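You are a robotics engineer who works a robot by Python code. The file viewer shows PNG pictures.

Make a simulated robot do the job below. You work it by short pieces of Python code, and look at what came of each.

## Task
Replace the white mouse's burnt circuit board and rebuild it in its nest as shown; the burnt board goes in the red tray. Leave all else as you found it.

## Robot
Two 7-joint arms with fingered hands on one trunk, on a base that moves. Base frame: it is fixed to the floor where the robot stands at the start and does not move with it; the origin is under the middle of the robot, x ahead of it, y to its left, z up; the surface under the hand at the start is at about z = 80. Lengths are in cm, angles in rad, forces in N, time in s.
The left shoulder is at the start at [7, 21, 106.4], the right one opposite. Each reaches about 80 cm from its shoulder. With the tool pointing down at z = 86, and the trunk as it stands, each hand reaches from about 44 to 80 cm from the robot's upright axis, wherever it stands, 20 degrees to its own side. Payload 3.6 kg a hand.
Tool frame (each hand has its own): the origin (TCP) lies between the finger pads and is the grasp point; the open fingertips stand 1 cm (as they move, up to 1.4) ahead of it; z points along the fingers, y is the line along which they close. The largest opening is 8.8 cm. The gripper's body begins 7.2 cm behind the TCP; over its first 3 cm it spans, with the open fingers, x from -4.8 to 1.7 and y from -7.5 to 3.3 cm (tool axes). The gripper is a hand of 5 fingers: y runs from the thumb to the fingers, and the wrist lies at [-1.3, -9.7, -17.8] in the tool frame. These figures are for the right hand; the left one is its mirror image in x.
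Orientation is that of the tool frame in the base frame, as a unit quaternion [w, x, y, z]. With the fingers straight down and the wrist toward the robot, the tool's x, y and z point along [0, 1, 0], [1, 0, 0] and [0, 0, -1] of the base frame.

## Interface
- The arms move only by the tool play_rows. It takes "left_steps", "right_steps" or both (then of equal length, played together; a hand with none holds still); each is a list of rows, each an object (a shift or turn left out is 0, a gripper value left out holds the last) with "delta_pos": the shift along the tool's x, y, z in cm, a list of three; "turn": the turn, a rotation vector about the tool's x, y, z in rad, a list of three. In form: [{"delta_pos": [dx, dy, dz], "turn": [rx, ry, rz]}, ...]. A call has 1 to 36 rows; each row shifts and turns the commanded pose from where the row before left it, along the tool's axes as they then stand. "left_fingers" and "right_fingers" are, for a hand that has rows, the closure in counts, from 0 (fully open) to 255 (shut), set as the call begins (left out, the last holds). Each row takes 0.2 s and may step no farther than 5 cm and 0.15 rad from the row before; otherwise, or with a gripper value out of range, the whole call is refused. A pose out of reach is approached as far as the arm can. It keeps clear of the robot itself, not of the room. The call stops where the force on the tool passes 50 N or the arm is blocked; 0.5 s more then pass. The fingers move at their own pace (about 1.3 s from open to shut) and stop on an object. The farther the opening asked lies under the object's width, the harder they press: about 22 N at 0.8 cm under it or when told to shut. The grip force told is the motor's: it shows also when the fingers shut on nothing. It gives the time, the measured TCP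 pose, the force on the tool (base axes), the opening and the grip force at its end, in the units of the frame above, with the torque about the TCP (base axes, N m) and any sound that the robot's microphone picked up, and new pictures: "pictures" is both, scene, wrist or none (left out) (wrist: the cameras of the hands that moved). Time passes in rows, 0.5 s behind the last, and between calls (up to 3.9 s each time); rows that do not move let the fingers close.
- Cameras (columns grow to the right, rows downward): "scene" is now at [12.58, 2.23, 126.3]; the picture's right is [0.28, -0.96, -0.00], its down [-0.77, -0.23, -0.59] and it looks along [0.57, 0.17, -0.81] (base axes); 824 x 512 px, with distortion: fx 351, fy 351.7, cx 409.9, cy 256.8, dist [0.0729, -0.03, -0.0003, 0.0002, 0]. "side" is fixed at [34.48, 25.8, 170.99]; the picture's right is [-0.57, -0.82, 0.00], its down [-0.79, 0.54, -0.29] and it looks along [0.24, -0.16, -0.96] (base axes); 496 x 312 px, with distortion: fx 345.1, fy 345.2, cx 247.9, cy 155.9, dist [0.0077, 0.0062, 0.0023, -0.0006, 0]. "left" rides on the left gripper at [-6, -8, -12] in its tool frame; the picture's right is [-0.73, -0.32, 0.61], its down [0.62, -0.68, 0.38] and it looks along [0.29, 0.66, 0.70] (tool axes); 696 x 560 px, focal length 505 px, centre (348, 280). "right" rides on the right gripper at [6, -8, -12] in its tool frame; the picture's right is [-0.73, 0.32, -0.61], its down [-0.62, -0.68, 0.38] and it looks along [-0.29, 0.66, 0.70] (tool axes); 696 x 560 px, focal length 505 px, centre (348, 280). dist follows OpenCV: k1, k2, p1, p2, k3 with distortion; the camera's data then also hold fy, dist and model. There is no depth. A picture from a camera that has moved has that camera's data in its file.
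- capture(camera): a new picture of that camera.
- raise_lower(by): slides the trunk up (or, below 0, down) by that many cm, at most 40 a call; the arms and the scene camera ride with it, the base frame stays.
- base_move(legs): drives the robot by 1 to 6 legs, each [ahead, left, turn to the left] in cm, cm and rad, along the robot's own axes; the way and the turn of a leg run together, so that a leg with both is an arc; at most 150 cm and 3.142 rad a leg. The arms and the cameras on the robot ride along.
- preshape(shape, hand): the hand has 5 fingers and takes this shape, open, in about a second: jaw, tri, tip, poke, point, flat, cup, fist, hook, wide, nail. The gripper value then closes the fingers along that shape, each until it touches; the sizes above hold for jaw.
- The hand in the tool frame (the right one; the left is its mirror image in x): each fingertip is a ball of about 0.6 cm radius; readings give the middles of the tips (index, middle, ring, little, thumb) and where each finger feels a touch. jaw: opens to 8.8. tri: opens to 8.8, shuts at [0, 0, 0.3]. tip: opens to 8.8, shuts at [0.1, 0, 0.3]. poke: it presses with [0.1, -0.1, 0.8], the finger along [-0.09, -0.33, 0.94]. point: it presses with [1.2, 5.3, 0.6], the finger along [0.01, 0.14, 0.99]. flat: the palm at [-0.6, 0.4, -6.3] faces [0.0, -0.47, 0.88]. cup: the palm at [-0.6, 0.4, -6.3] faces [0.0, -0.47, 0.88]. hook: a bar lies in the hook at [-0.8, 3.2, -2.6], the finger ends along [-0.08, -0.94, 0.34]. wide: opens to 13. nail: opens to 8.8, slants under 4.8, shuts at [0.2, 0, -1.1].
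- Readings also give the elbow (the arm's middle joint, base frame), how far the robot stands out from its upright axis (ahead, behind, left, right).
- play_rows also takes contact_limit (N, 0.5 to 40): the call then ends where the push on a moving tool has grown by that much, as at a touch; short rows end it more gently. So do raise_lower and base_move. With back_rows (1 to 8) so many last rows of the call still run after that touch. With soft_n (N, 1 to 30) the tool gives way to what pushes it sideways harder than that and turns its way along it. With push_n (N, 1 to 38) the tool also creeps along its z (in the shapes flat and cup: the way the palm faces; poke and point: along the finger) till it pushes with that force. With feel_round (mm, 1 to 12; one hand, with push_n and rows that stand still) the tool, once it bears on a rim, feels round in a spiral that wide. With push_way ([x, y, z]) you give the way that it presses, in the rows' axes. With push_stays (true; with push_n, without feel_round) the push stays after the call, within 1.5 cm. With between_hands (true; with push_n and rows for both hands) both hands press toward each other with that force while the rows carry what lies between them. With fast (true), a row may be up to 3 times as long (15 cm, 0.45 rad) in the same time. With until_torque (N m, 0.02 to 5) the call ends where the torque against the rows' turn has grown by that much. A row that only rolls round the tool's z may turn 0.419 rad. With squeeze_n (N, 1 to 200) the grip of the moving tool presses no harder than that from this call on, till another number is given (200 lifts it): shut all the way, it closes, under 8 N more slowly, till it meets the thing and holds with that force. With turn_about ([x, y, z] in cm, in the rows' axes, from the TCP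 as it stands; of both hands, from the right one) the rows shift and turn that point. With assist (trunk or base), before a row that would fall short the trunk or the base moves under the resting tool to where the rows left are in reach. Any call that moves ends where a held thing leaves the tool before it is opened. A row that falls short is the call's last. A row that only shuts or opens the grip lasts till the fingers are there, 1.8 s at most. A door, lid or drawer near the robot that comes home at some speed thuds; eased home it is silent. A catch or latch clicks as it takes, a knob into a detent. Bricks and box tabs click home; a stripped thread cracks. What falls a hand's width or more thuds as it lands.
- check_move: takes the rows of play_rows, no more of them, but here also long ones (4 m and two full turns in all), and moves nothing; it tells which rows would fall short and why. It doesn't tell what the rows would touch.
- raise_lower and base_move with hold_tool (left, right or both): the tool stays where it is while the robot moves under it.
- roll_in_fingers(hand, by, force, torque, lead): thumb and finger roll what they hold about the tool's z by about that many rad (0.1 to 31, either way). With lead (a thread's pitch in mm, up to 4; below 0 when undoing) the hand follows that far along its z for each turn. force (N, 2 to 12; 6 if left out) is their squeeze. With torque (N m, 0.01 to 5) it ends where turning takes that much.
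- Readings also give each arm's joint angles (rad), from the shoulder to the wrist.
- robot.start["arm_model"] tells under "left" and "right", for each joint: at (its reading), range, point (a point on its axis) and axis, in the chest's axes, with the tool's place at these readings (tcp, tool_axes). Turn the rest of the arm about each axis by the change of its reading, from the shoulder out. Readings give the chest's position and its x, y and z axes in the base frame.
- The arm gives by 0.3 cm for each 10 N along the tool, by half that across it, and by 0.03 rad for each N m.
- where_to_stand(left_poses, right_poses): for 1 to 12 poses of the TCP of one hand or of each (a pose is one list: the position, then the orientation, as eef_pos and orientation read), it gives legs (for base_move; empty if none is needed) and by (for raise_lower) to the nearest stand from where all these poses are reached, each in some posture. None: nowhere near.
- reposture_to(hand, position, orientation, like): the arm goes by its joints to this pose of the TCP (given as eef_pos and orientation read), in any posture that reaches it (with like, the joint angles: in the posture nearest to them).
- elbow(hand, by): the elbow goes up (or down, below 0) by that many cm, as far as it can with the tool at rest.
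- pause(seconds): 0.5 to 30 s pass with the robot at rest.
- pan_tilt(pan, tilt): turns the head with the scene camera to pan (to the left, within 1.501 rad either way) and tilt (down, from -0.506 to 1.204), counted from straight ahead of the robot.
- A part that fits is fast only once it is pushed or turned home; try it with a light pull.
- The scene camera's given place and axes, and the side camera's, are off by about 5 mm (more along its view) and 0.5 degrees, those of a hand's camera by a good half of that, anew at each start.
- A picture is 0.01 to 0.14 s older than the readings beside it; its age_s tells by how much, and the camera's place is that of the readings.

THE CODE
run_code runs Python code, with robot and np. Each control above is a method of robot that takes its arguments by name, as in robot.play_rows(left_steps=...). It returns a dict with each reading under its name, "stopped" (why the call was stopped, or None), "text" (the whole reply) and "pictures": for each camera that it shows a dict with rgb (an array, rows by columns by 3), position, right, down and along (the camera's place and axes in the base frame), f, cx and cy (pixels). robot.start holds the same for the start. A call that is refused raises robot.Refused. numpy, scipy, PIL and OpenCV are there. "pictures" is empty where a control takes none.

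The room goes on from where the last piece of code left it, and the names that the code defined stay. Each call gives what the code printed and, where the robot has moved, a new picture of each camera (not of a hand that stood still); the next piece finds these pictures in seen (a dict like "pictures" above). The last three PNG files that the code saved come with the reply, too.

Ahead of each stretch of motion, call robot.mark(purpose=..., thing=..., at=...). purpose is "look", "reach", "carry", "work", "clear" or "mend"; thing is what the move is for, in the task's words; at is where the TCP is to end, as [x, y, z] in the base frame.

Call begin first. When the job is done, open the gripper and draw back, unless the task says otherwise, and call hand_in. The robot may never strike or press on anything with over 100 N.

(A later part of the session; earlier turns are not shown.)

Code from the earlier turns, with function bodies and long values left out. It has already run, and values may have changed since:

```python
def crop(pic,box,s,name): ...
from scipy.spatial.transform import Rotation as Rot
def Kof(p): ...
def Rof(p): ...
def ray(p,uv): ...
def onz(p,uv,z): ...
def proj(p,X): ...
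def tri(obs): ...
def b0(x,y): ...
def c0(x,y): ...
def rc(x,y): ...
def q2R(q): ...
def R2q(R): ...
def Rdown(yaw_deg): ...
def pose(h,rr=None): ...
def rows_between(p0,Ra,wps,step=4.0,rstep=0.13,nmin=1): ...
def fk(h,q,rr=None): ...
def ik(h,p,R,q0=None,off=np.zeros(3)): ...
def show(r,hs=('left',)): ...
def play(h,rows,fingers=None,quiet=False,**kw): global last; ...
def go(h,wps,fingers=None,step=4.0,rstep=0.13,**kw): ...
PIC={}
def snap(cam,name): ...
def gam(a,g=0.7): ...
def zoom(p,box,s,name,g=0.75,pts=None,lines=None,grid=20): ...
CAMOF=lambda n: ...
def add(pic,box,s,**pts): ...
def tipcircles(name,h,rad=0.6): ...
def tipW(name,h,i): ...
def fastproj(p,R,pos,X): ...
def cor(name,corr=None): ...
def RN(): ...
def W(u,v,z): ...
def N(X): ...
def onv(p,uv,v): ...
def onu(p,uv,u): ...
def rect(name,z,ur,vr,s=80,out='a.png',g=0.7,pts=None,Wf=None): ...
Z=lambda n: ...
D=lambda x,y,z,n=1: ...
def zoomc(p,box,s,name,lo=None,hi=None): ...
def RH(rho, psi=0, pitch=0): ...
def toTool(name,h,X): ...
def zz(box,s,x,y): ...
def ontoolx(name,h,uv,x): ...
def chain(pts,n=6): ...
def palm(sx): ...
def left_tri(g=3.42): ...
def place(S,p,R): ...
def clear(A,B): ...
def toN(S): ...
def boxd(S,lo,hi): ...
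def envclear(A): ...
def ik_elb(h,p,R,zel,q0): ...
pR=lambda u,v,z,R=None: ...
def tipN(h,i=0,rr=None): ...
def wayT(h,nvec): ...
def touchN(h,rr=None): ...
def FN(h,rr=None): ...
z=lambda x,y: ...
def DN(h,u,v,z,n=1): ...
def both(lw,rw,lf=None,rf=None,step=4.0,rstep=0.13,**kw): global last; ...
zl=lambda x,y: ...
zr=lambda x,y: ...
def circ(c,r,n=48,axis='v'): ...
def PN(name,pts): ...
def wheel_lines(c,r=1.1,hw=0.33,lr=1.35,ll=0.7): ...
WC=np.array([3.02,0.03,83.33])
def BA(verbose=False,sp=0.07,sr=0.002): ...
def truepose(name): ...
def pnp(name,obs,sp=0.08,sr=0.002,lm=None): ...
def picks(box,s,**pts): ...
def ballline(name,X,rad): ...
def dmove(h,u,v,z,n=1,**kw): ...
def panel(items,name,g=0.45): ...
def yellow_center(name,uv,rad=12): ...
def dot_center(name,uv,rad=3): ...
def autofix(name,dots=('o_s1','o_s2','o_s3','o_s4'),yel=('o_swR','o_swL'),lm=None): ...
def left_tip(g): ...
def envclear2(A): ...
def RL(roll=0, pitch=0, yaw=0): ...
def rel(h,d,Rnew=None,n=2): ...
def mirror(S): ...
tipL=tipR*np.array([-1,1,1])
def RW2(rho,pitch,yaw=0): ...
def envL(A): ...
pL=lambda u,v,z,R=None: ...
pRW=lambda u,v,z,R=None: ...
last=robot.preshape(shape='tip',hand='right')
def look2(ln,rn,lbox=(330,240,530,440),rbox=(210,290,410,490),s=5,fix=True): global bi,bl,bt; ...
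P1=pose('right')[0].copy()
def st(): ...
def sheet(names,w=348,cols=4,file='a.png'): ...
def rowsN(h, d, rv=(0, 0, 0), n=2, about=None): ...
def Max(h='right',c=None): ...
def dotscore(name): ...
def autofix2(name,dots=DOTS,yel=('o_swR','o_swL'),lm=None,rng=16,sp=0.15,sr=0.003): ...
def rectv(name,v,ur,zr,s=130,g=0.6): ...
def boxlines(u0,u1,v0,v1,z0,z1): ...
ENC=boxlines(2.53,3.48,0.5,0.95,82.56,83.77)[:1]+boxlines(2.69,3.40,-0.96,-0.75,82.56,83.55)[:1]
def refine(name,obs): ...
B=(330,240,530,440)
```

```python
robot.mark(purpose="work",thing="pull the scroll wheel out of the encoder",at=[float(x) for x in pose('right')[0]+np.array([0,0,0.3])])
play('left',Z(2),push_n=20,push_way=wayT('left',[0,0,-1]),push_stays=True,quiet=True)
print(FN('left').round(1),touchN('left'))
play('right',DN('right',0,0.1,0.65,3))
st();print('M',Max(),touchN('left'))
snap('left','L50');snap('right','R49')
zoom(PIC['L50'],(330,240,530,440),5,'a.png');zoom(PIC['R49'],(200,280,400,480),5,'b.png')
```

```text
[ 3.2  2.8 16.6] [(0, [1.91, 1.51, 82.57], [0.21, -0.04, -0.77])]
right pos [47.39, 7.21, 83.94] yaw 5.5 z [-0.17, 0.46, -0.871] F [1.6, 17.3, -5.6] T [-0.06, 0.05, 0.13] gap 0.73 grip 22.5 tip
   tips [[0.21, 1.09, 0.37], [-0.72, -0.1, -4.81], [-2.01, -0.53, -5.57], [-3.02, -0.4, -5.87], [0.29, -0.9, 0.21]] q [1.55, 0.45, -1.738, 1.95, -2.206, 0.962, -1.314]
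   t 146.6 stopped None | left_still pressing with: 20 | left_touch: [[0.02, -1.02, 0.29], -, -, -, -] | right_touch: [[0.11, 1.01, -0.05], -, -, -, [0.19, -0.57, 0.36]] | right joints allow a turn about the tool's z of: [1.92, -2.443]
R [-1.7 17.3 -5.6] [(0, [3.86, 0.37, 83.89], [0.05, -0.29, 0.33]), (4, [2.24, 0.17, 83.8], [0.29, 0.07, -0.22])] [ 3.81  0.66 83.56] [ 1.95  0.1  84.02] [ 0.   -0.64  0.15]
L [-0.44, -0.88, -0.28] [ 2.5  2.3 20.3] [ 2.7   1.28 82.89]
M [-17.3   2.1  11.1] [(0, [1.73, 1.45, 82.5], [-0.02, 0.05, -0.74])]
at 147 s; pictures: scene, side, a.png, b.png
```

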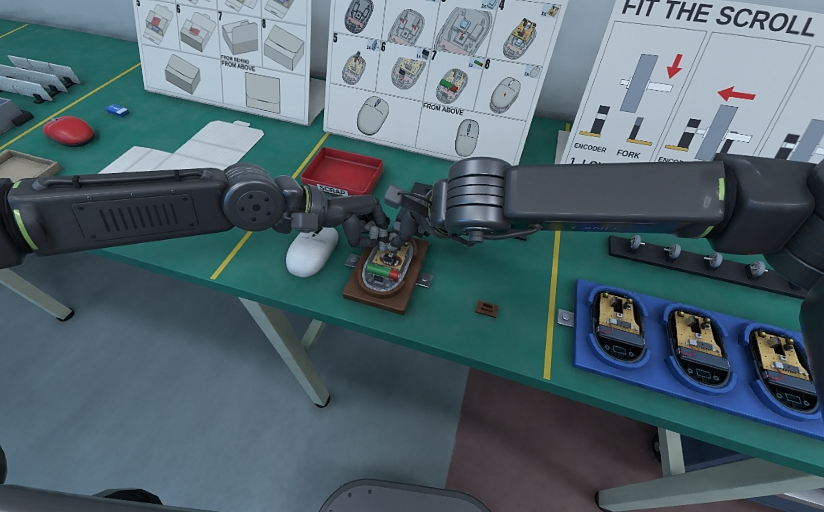

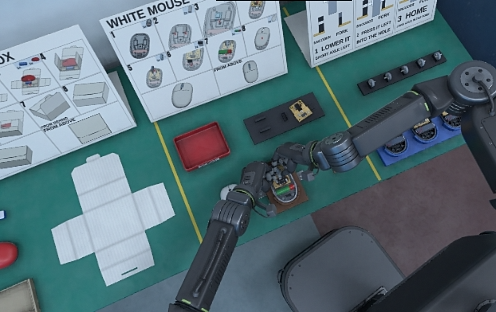

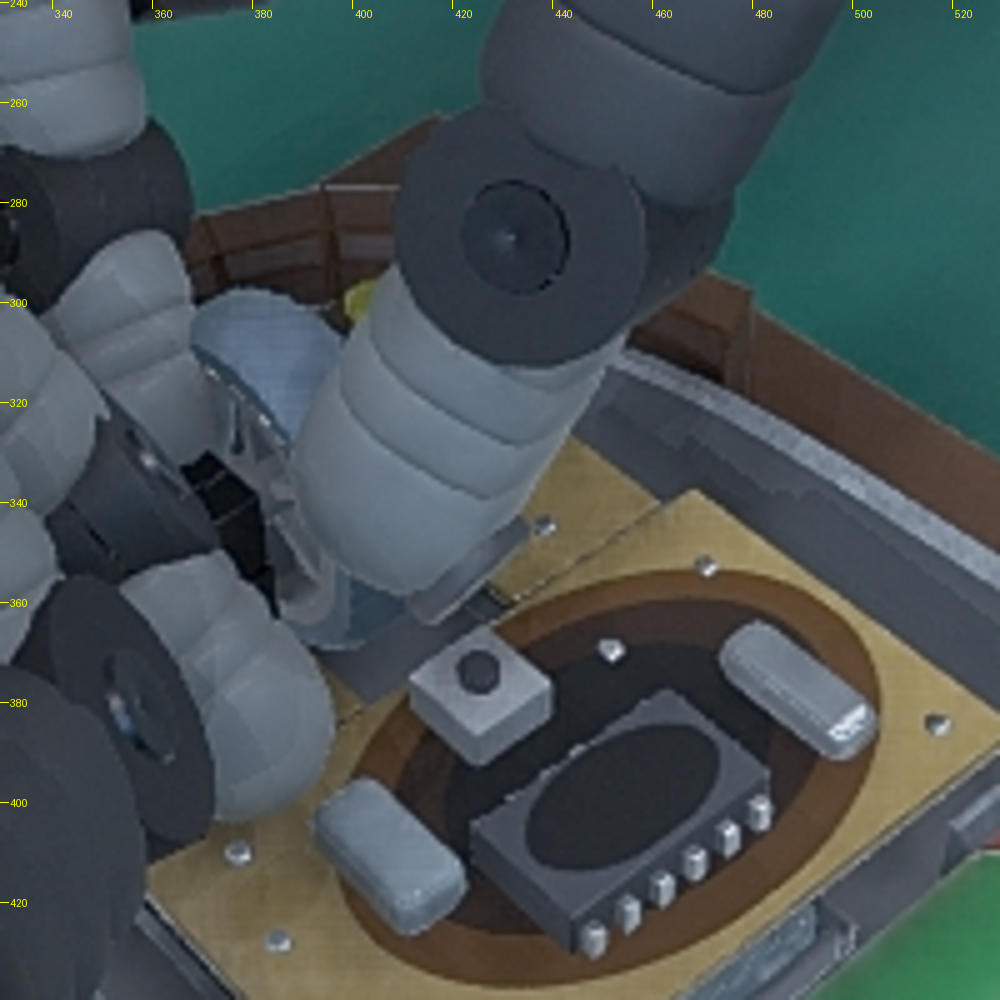

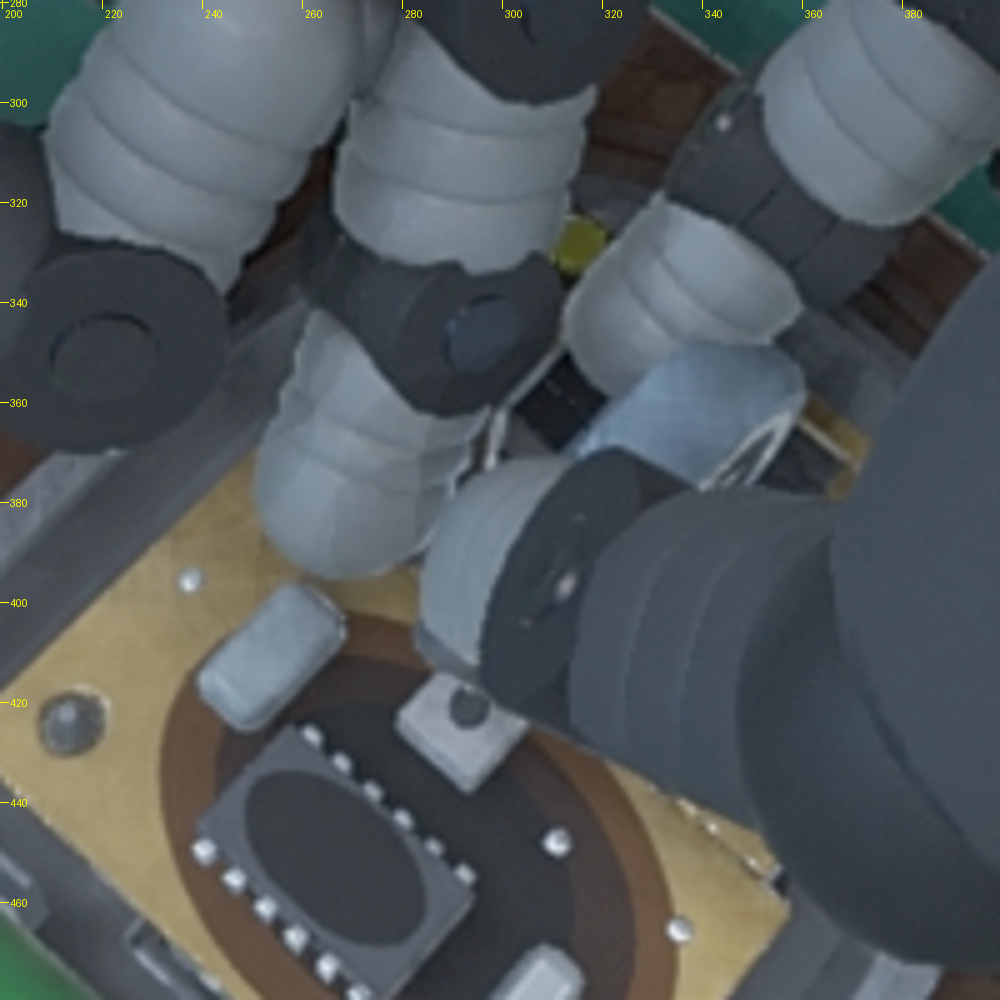

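```python
robot.mark(purpose="mend",thing="scroll wheel",at=[float(x) for x in P1+RN()@np.array([0.1,-0.27,0.54])])
t,R=pose('right')
r1=DN('right',0.03,0.85,-0.3,2)
play('right',r1,quiet=True)
t,R=pose('right');print(FN('right').round(1))
Rc=RW2(28,3)
play('right',rows_between(t,R,[(t+RN()@np.array([0.08,0.0,0.05]),R,1),(pRW(3.02,0.45,84.15,Rc),Rc,3)]),fingers=196)
st()
robot.mark(purpose="work",thing="hold the burnt board down",at=[float(x) for x in pose('left')[0]+RN()@np.array([-1.45,0.45,0.0])])
play('left',DN('left',-0.3,0.45,0.25,2)+DN('left',-1.15,0.0,0,3)+Z(1),push_n=12,push_way=wayT('left',[0,0,-1]),push_stays=True)
st();print(touchN('left'),tipN('left').round(2))
snap('left','L51');snap('right','R50')
zoom(PIC['L51'],(300,210,500,410),5,'a.png');zoom(PIC['R50'],(200,280,400,480),5,'b.png')
```

```text
[3.9 0.8 8.3]
right pos [47.56, 7.43, 84.07] yaw -10.5 z [0.038, 0.465, -0.885] F [1.3, 0.2, 0.3] T [-0.01, -0.01, 0.03] gap 2.05 grip 0.0 tip
   tips [[-0.05, 1.71, 0.36], [-0.68, -0.26, -3.93], [-2.09, -0.61, -4.64], [-3.09, -0.71, -5.19], [0.02, -1.74, 0.3]] q [1.531, 0.358, -1.758, 2.007, -2.438, 1.241, -0.927]
   t 151.1 stopped None | left_still pressing with: 20 | left_touch: [[0.09, -0.88, 0.44], -, -, -, -] | right_touch: [[-0.14, 1.23, 0.39], -, -, -, -] | right joints allow a turn about the tool's z of: [6.283, -2.967]
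R [1.2 0.4 0.3] [(0, [4.24, 0.33, 83.59], [-0.48, -0.07, -0.04])] [ 4.72  0.4  83.64] [ 1.28  0.41 83.91] [ 0.13 -0.39  0.28]
L [-0.41, -0.88, -0.2] [ 1.   2.1 20.8] [ 2.63  1.3  83.  ]
left pos [46.29, 9.3, 83.36] yaw -29.8 z [-0.181, -0.561, -0.808] F [7.7, 1.5, 14.5] T [-0.04, -0.1, 0.04] gap 0.0 grip 0.1 poke
   tips [[-0.22, 0.15, 0.34], [0.66, -0.26, -3.82], [2.13, -0.52, -4.71], [3.07, -0.68, -5.24], [-0.46, -0.21, -3.38]] q [1.412, 1.077, -1.745, 2.033, 1.639, -0.358, 0.424]
   t 153.0 stopped None | left_still pressing with: 12 | left_touch: [[0.16, 0.16, 0.78], -, -, -, -] | right_touch: [[-0.08, 1.07, 0.36], -, -, -, [-0.07, -1.14, 0.31]] | left joints allow a turn about the tool's z of: [0.0, 0.0]
R [ 0.1 -0.3  0.3] [(0, [4.16, 0.3, 83.52], [-0.53, -0.07, -0.08]), (4, [1.95, 0.27, 83.68], [0.6, -0.07, -0.08])] [ 4.69  0.37 83.6 ] [ 1.36  0.34 83.77] [ 0.2  -0.46  0.14]
L [-0.22, 0.15, 0.34] [ 7.3  2.9 14.5] [ 1.43  1.86 83.36]
[(0, [1.58, 1.47, 82.66], [0.11, 0.02, -0.57])] [ 1.47  1.45 83.23]
at 153 s; pictures: scene, right, left, side, a.png, b.png
```

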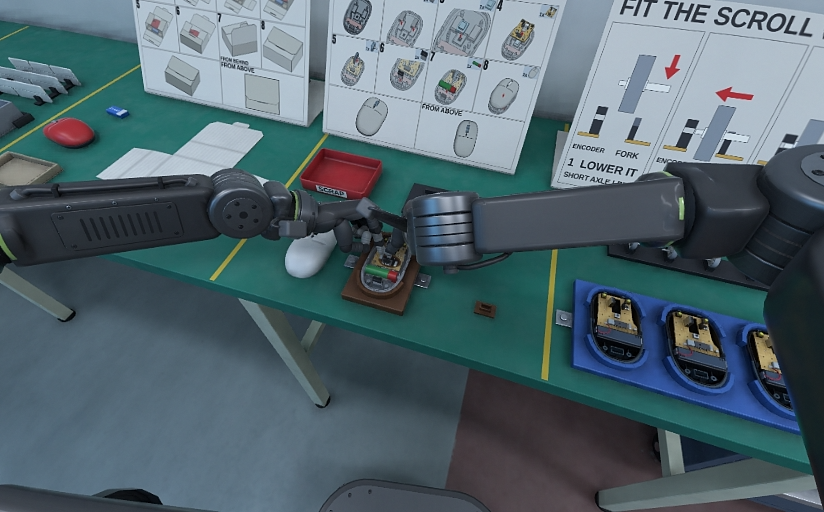

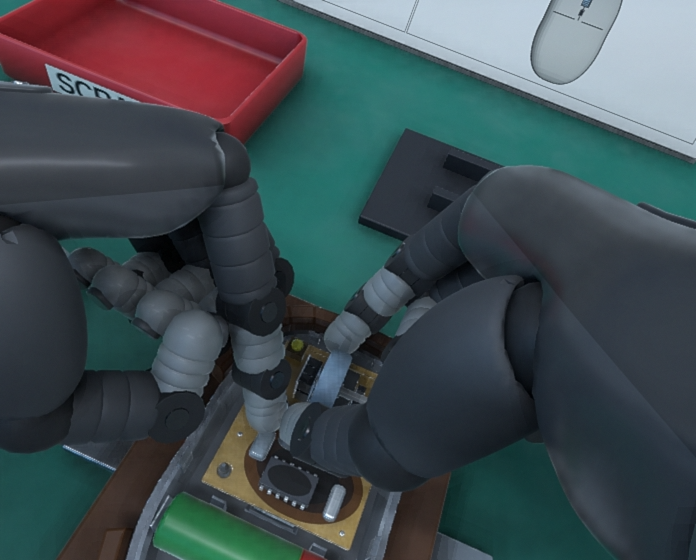

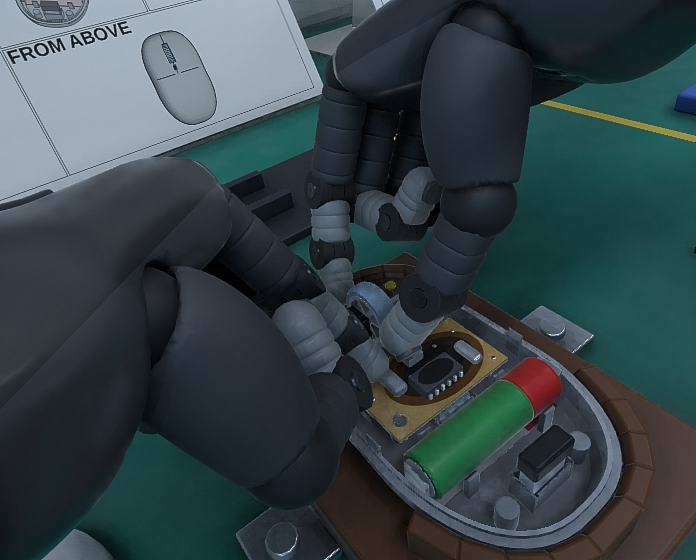

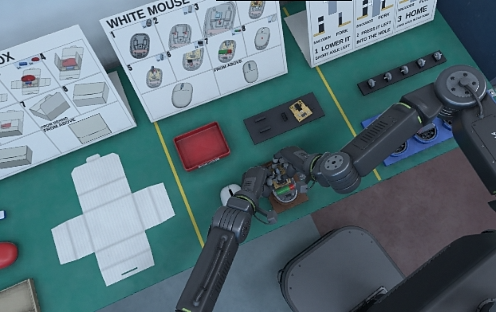

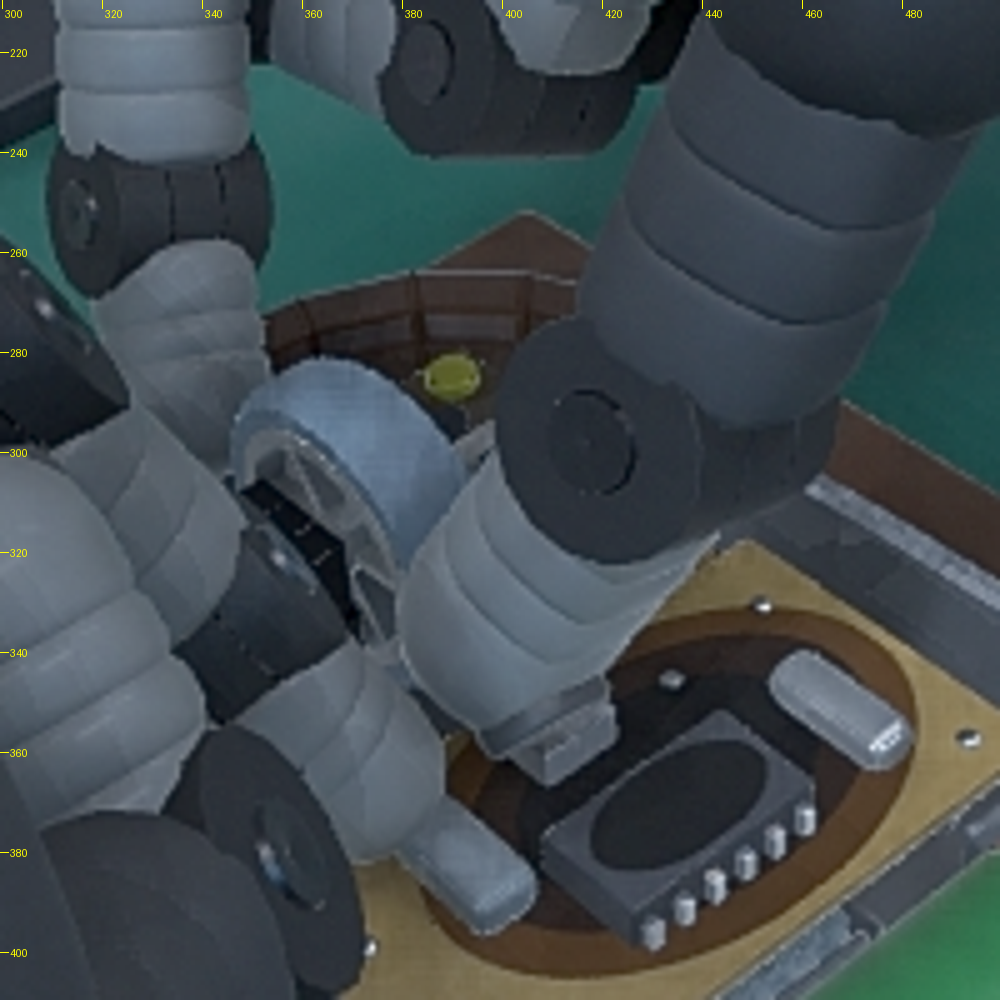

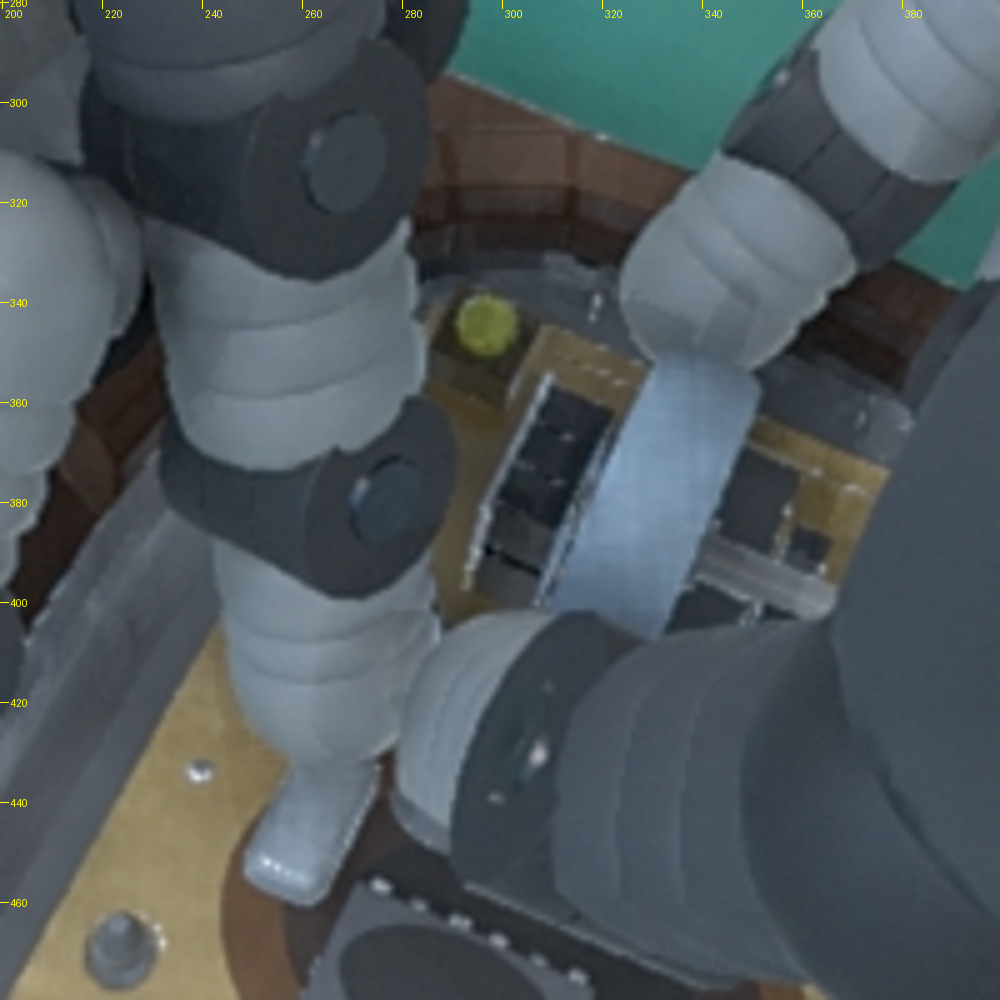

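```python
robot.mark(purpose="work",thing="hold the burnt board down",at=[float(x) for x in pL(0.5,1.75,83.2)])
play('left',DN('left',0.1,0.15,0.85,2)+DN('left',-0.75,0.2,-0.15,2),quiet=True)
print(tipN('left').round(2),N(pose('left')[0]).round(2),FN('left').round(1))
d=np.array([0.55,1.72,83.3])-N(pose('left')[0]+pose('left')[1]@tipL)
print(d.round(2))
play('left',DN('left',*d,1)+Z(2),push_n=12,push_way=wayT('left',[-0.2,-0.12,-1]),push_stays=True,quiet=True)
print(FN('left').round(1),touchN('left'),tipN('left').round(2),last['left_fingertips'][0])
robot.mark(purpose="reach",thing="scroll wheel",at=[float(x) for x in pRW(3.02,0.9,83.45,Rc)])
play('right',DN('right',0,0.58,0.0,2)+DN('right',0,0,-0.22,1))
st()
snap('left','L52');snap('right','R51')
zoom(PIC['L52'],(300,210,500,410),5,'a.png');zoom(PIC['R51'],(200,280,400,480),5,'b.png')
```

```text
[ 0.26  1.81 83.52] [ 0.66  2.06 83.49] [-0.8  1.1  0.9]
[ 0.09 -0.03 -0.1 ]
[-0.1  2.3 12. ] [(0, [0.72, 1.51, 82.82], [0.25, -0.3, -0.5])] [ 0.46  1.81 83.32] [-0.24, -0.24, 0.12]
right pos [47.61, 7.97, 83.82] yaw -10.5 z [0.038, 0.465, -0.885] F [-0.4, -1.3, 0.2] T [0.01, -0.01, 0.0] gap 2.09 grip 0.1 tip
   tips [[-0.01, 1.67, 0.28], [-0.82, -0.35, -3.99], [-2.08, -0.57, -4.71], [-2.99, -0.64, -5.23], [-0.01, -1.53, 0.24]] q [1.567, 0.333, -1.799, 1.99, -2.428, 1.211, -0.894]
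   t 156.7 stopped None | left_still pressing with: 12 | left_touch: [[-0.09, -0.08, 0.85], -, -, -, -] | right_touch: [-, -, -, -, [-0.21, -1.84, 0.92]] | right joints allow a turn about the tool's z of: [6.283, -2.967]
R [-0.1 -1.4  0.2] [(4, [1.09, 1.03, 83.01], [-0.35, 0.14, -0.68])] [ 4.63  0.94 83.48] [ 1.44  0.9  83.69] [0.07 0.15 0.03]
L [-0.27, -0.2, 0.21] [-1.2  3.6 12.5] [ 0.74  2.   83.32]
at 157 s; pictures: scene, right, left, side, a.png, b.png
```

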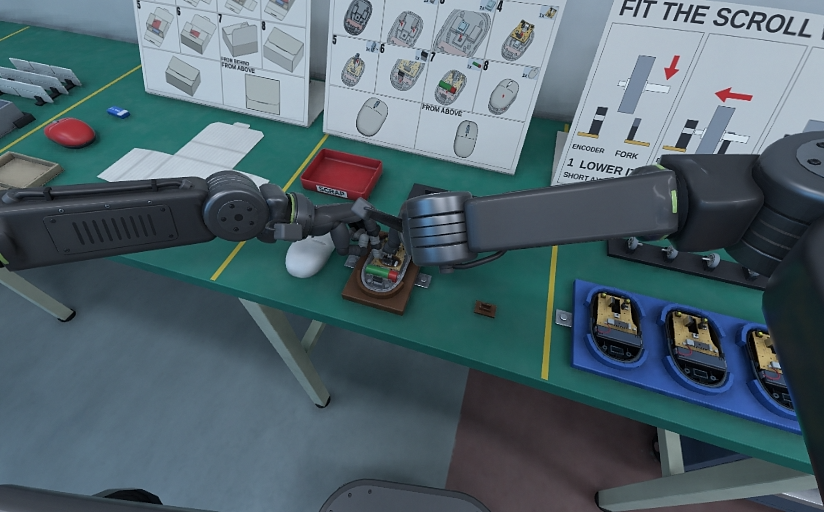

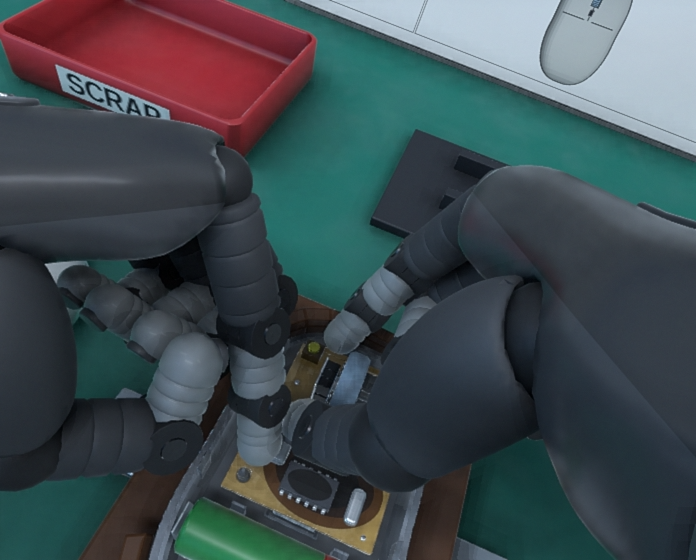

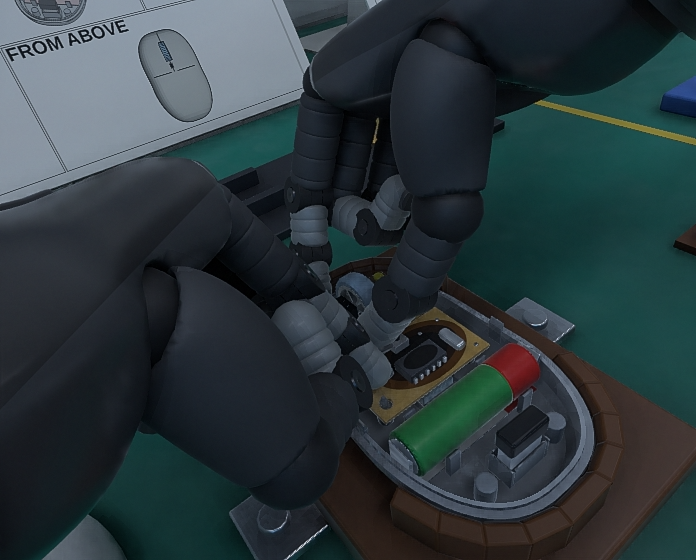

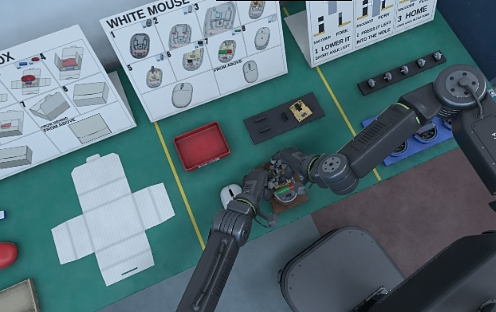

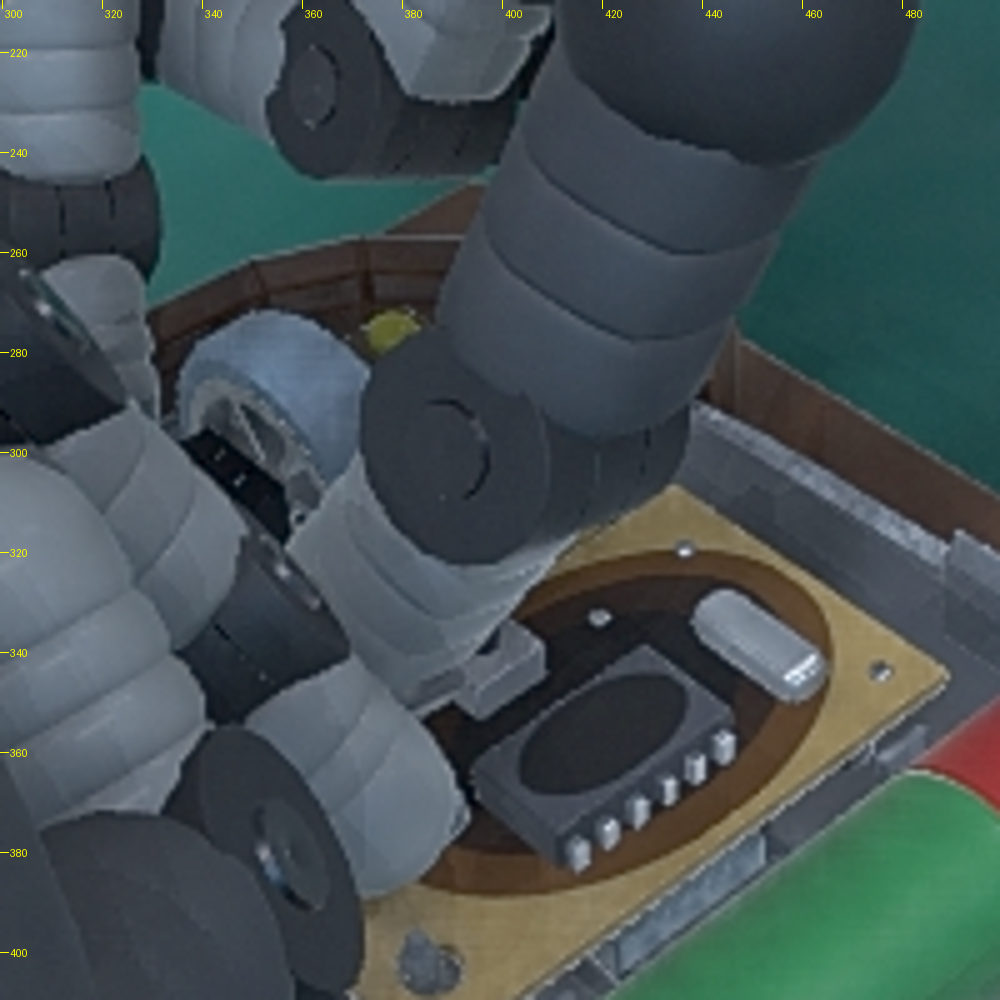

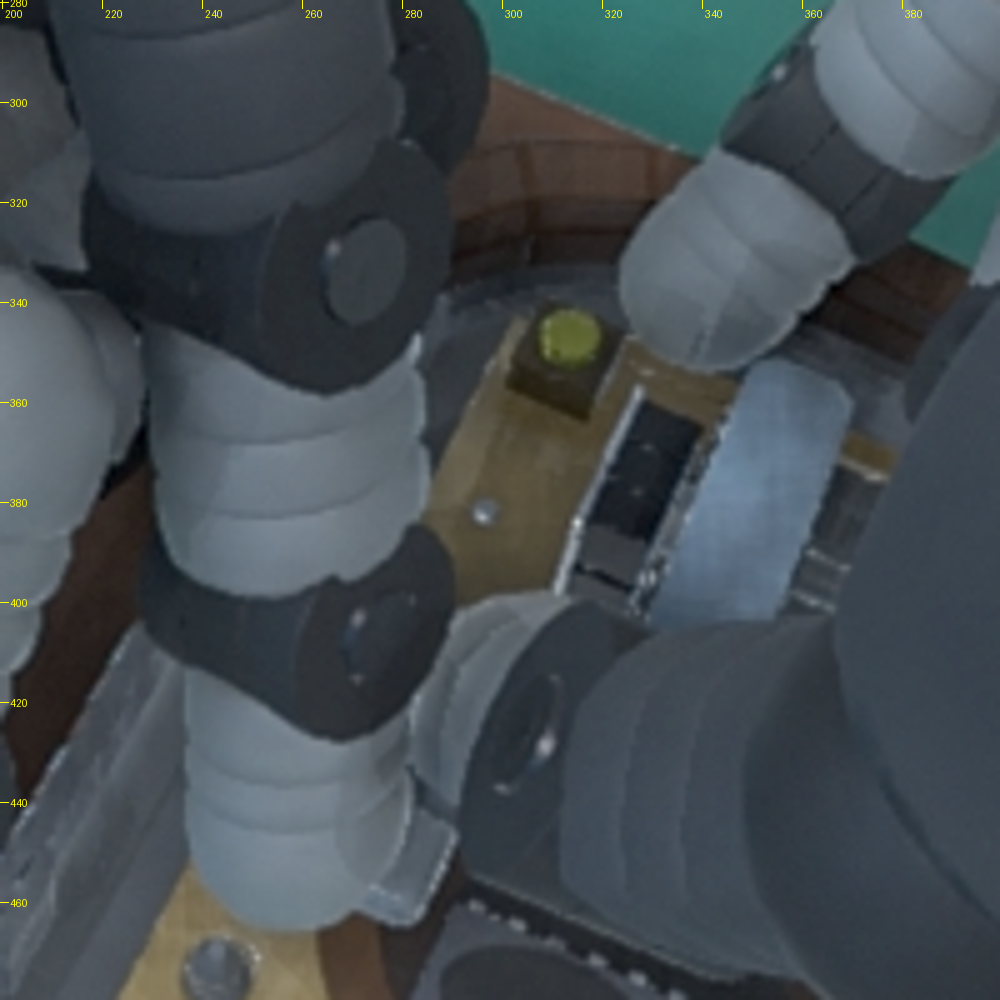

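```python
P1=pose('right')[0].copy()
robot.mark(purpose="work",thing="pull the scroll wheel out of the encoder",at=[float(x) for x in P1+RN()@np.array([0,-0.6,-0.15])])
play('right',DN('right',0.03,0,-0.05,2)+DN('right',0,-0.1,-0.17,1)+DN('right',0,-0.55,-0.03,3)+Z(2),fingers=219)
st();print('M',Max(),touchN('left'))
snap('left','L53');snap('right','R52')
zoom(PIC['L53'],(300,210,500,410),5,'a.png');zoom(PIC['R52'],(200,280,400,480),5,'b.png')
```

```text
right pos [47.66, 7.58, 83.59] yaw -10.4 z [0.042, 0.469, -0.882] F [3.2, 10.6, 4.0] T [0.02, -0.07, 0.04] gap 1.51 grip 8.7 tip
   tips [[0.22, 1.12, 0.35], [-0.81, -0.15, -4.99], [-2.18, -0.49, -5.53], [-3.06, -0.5, -5.91], [0.52, -0.99, 0.12]] q [1.567, 0.346, -1.817, 2.002, -2.447, 1.199, -0.88]
   t 159.2 stopped None | left_mean force: [2.46, 1.53, 8.73] | left_still pressing with: 12 | left_touch: [[0.07, -0.35, 0.63], -, -, -, -] | right_mean force: [2.85, 10.49, 3.28] | right_touch: [[0.08, 1.18, 0.43], -, -, -, [0.19, -0.9, -0.26]] | right joints allow a turn about the tool's z of: [6.283, -2.967]
R [ 0.8 10.8  3.3] [(0, [4.26, 0.71, 83.19], [0.05, -0.09, -0.14]), (4, [2.22, 0.47, 83.95], [0.1, -0.47, 0.18])] [ 4.21  0.8  83.33] [ 2.12  0.94 83.78] [ 0.12 -0.37 -0.23]
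L [-0.3, -0.56, -0.03] [2.1 2.  8.7] [ 0.91  2.03 83.14]
M [ 1.8 -6.6  4.6] [(0, [0.56, 1.83, 82.54], [0.27, -0.18, -0.71])]
at 159 s; pictures: scene, right, side, a.png, b.png
```

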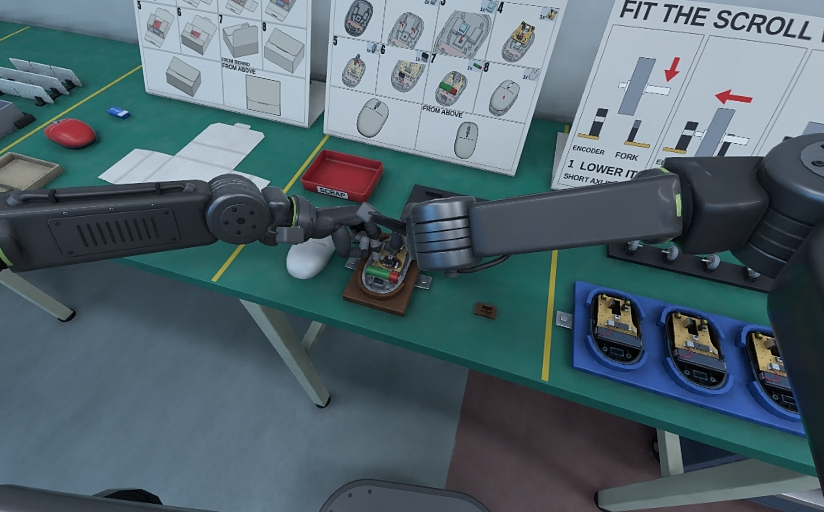

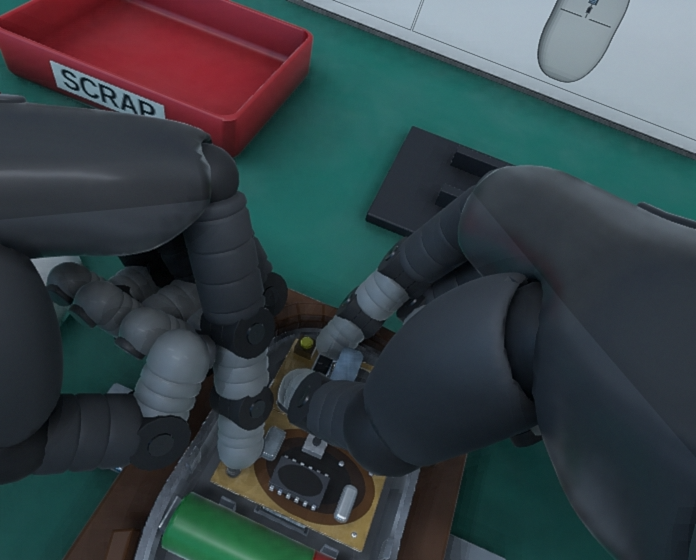

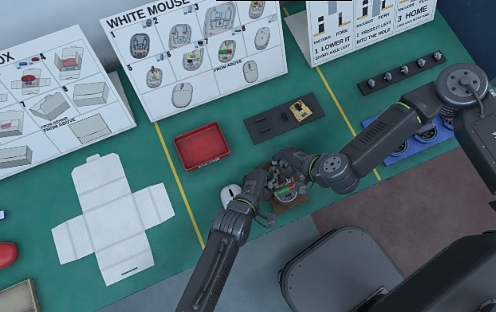

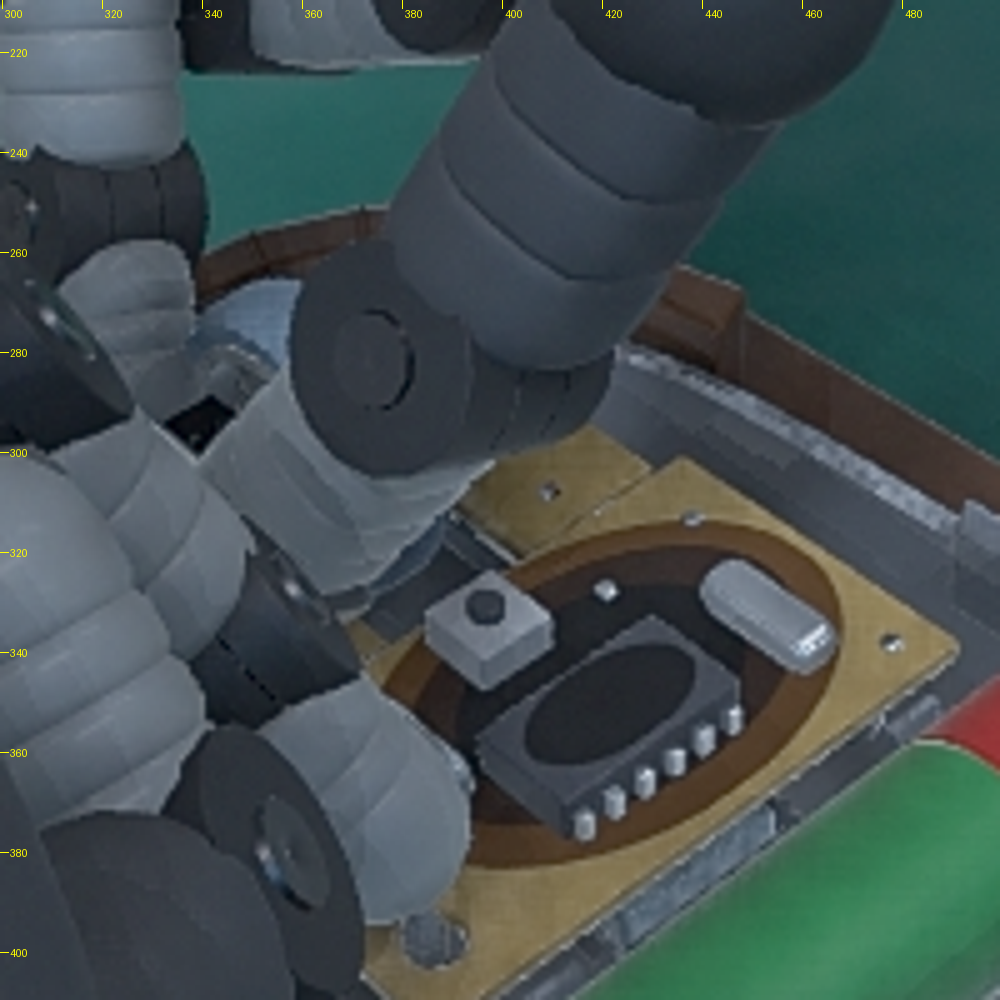

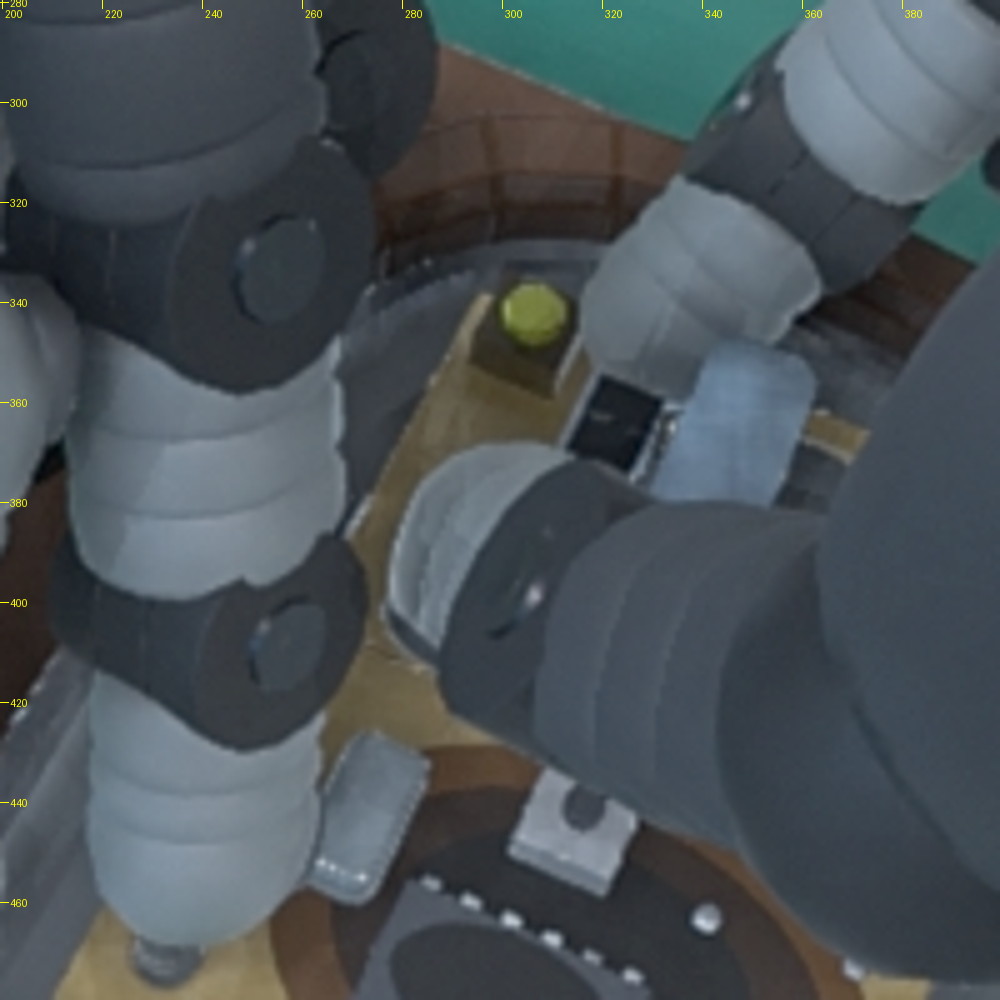

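```python
c=(3.05,0.6,83.55)
t,R=pose('right')
def rockwp(t,R,seq,about):
    out=[];cc=W(*about)
    for d,rv,n in seq:
        Q=Rot.from_rotvec(RN()@np.radians(np.array(rv,float))).as_matrix();out.append((cc+Q@(t-cc)+RN()@np.array(d,float),Q@R,n))
    return rows_between(t,R,out)
rows=rockwp(t,R,[((0,-0.45,0.08),(0,0,10),3),((0,-0.5,0.08),(0,0,-6),3),((0,-0.5,0.08),(0,0,5),2)],c)+Z(2)
play('right',rows)
st();print('M',Max(),touchN('left'))
snap('left','L54');snap('right','R53')
zoom(PIC['L54'],(300,210,500,410),5,'a.png');zoom(PIC['R53'],(200,280,400,480),5,'b.png')
```

```text
right pos [47.62, 7.26, 83.62] yaw -5.5 z [-0.002, 0.473, -0.881] F [4.4, 11.9, 3.7] T [-0.01, 0.01, -0.09] gap 0.82 grip 0.8 tip
   tips [[0.16, 1.5, 0.48], [-0.66, -0.34, -4.19], [-2.11, -0.64, -4.79], [-3.12, -0.7, -5.3], [0.93, -1.16, 0.31]] q [1.639, 0.377, -1.878, 2.014, -2.412, 1.077, -0.92]
   t 161.8 stopped None | left_mean force: [2.99, -0.52, 10.95] | left_still pressing with: 12 | left_touch: [[0.09, -0.48, 0.63], -, -, -, -] | right_mean force: [4.23, 18.27, 3.88] | right_touch: [[0.03, 1.09, 0.31], -, -, -, [0.4, -1.05, 0.02]] | right joints allow a turn about the tool's z of: [6.283, -2.793]
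R [ 0.7 18.7  3.9] [(0, [4.18, 0.38, 83.3], [-0.38, -0.23, 0.11]), (4, [2.06, 0.37, 83.85], [0.17, -0.59, 0.0])] [ 4.56  0.61 83.19] [ 1.89  0.96 83.85] [ 0.14 -0.7  -0.2 ]
L [-0.3, -0.56, -0.03] [ 3.   0.1 11. ] [ 0.91  2.   83.12]
M [-6.3  0.6 -7.1] [(0, [0.44, 1.85, 82.49], [0.16, -0.12, -0.74])]
at 162 s; pictures: scene, right, side, a.png, b.png
```

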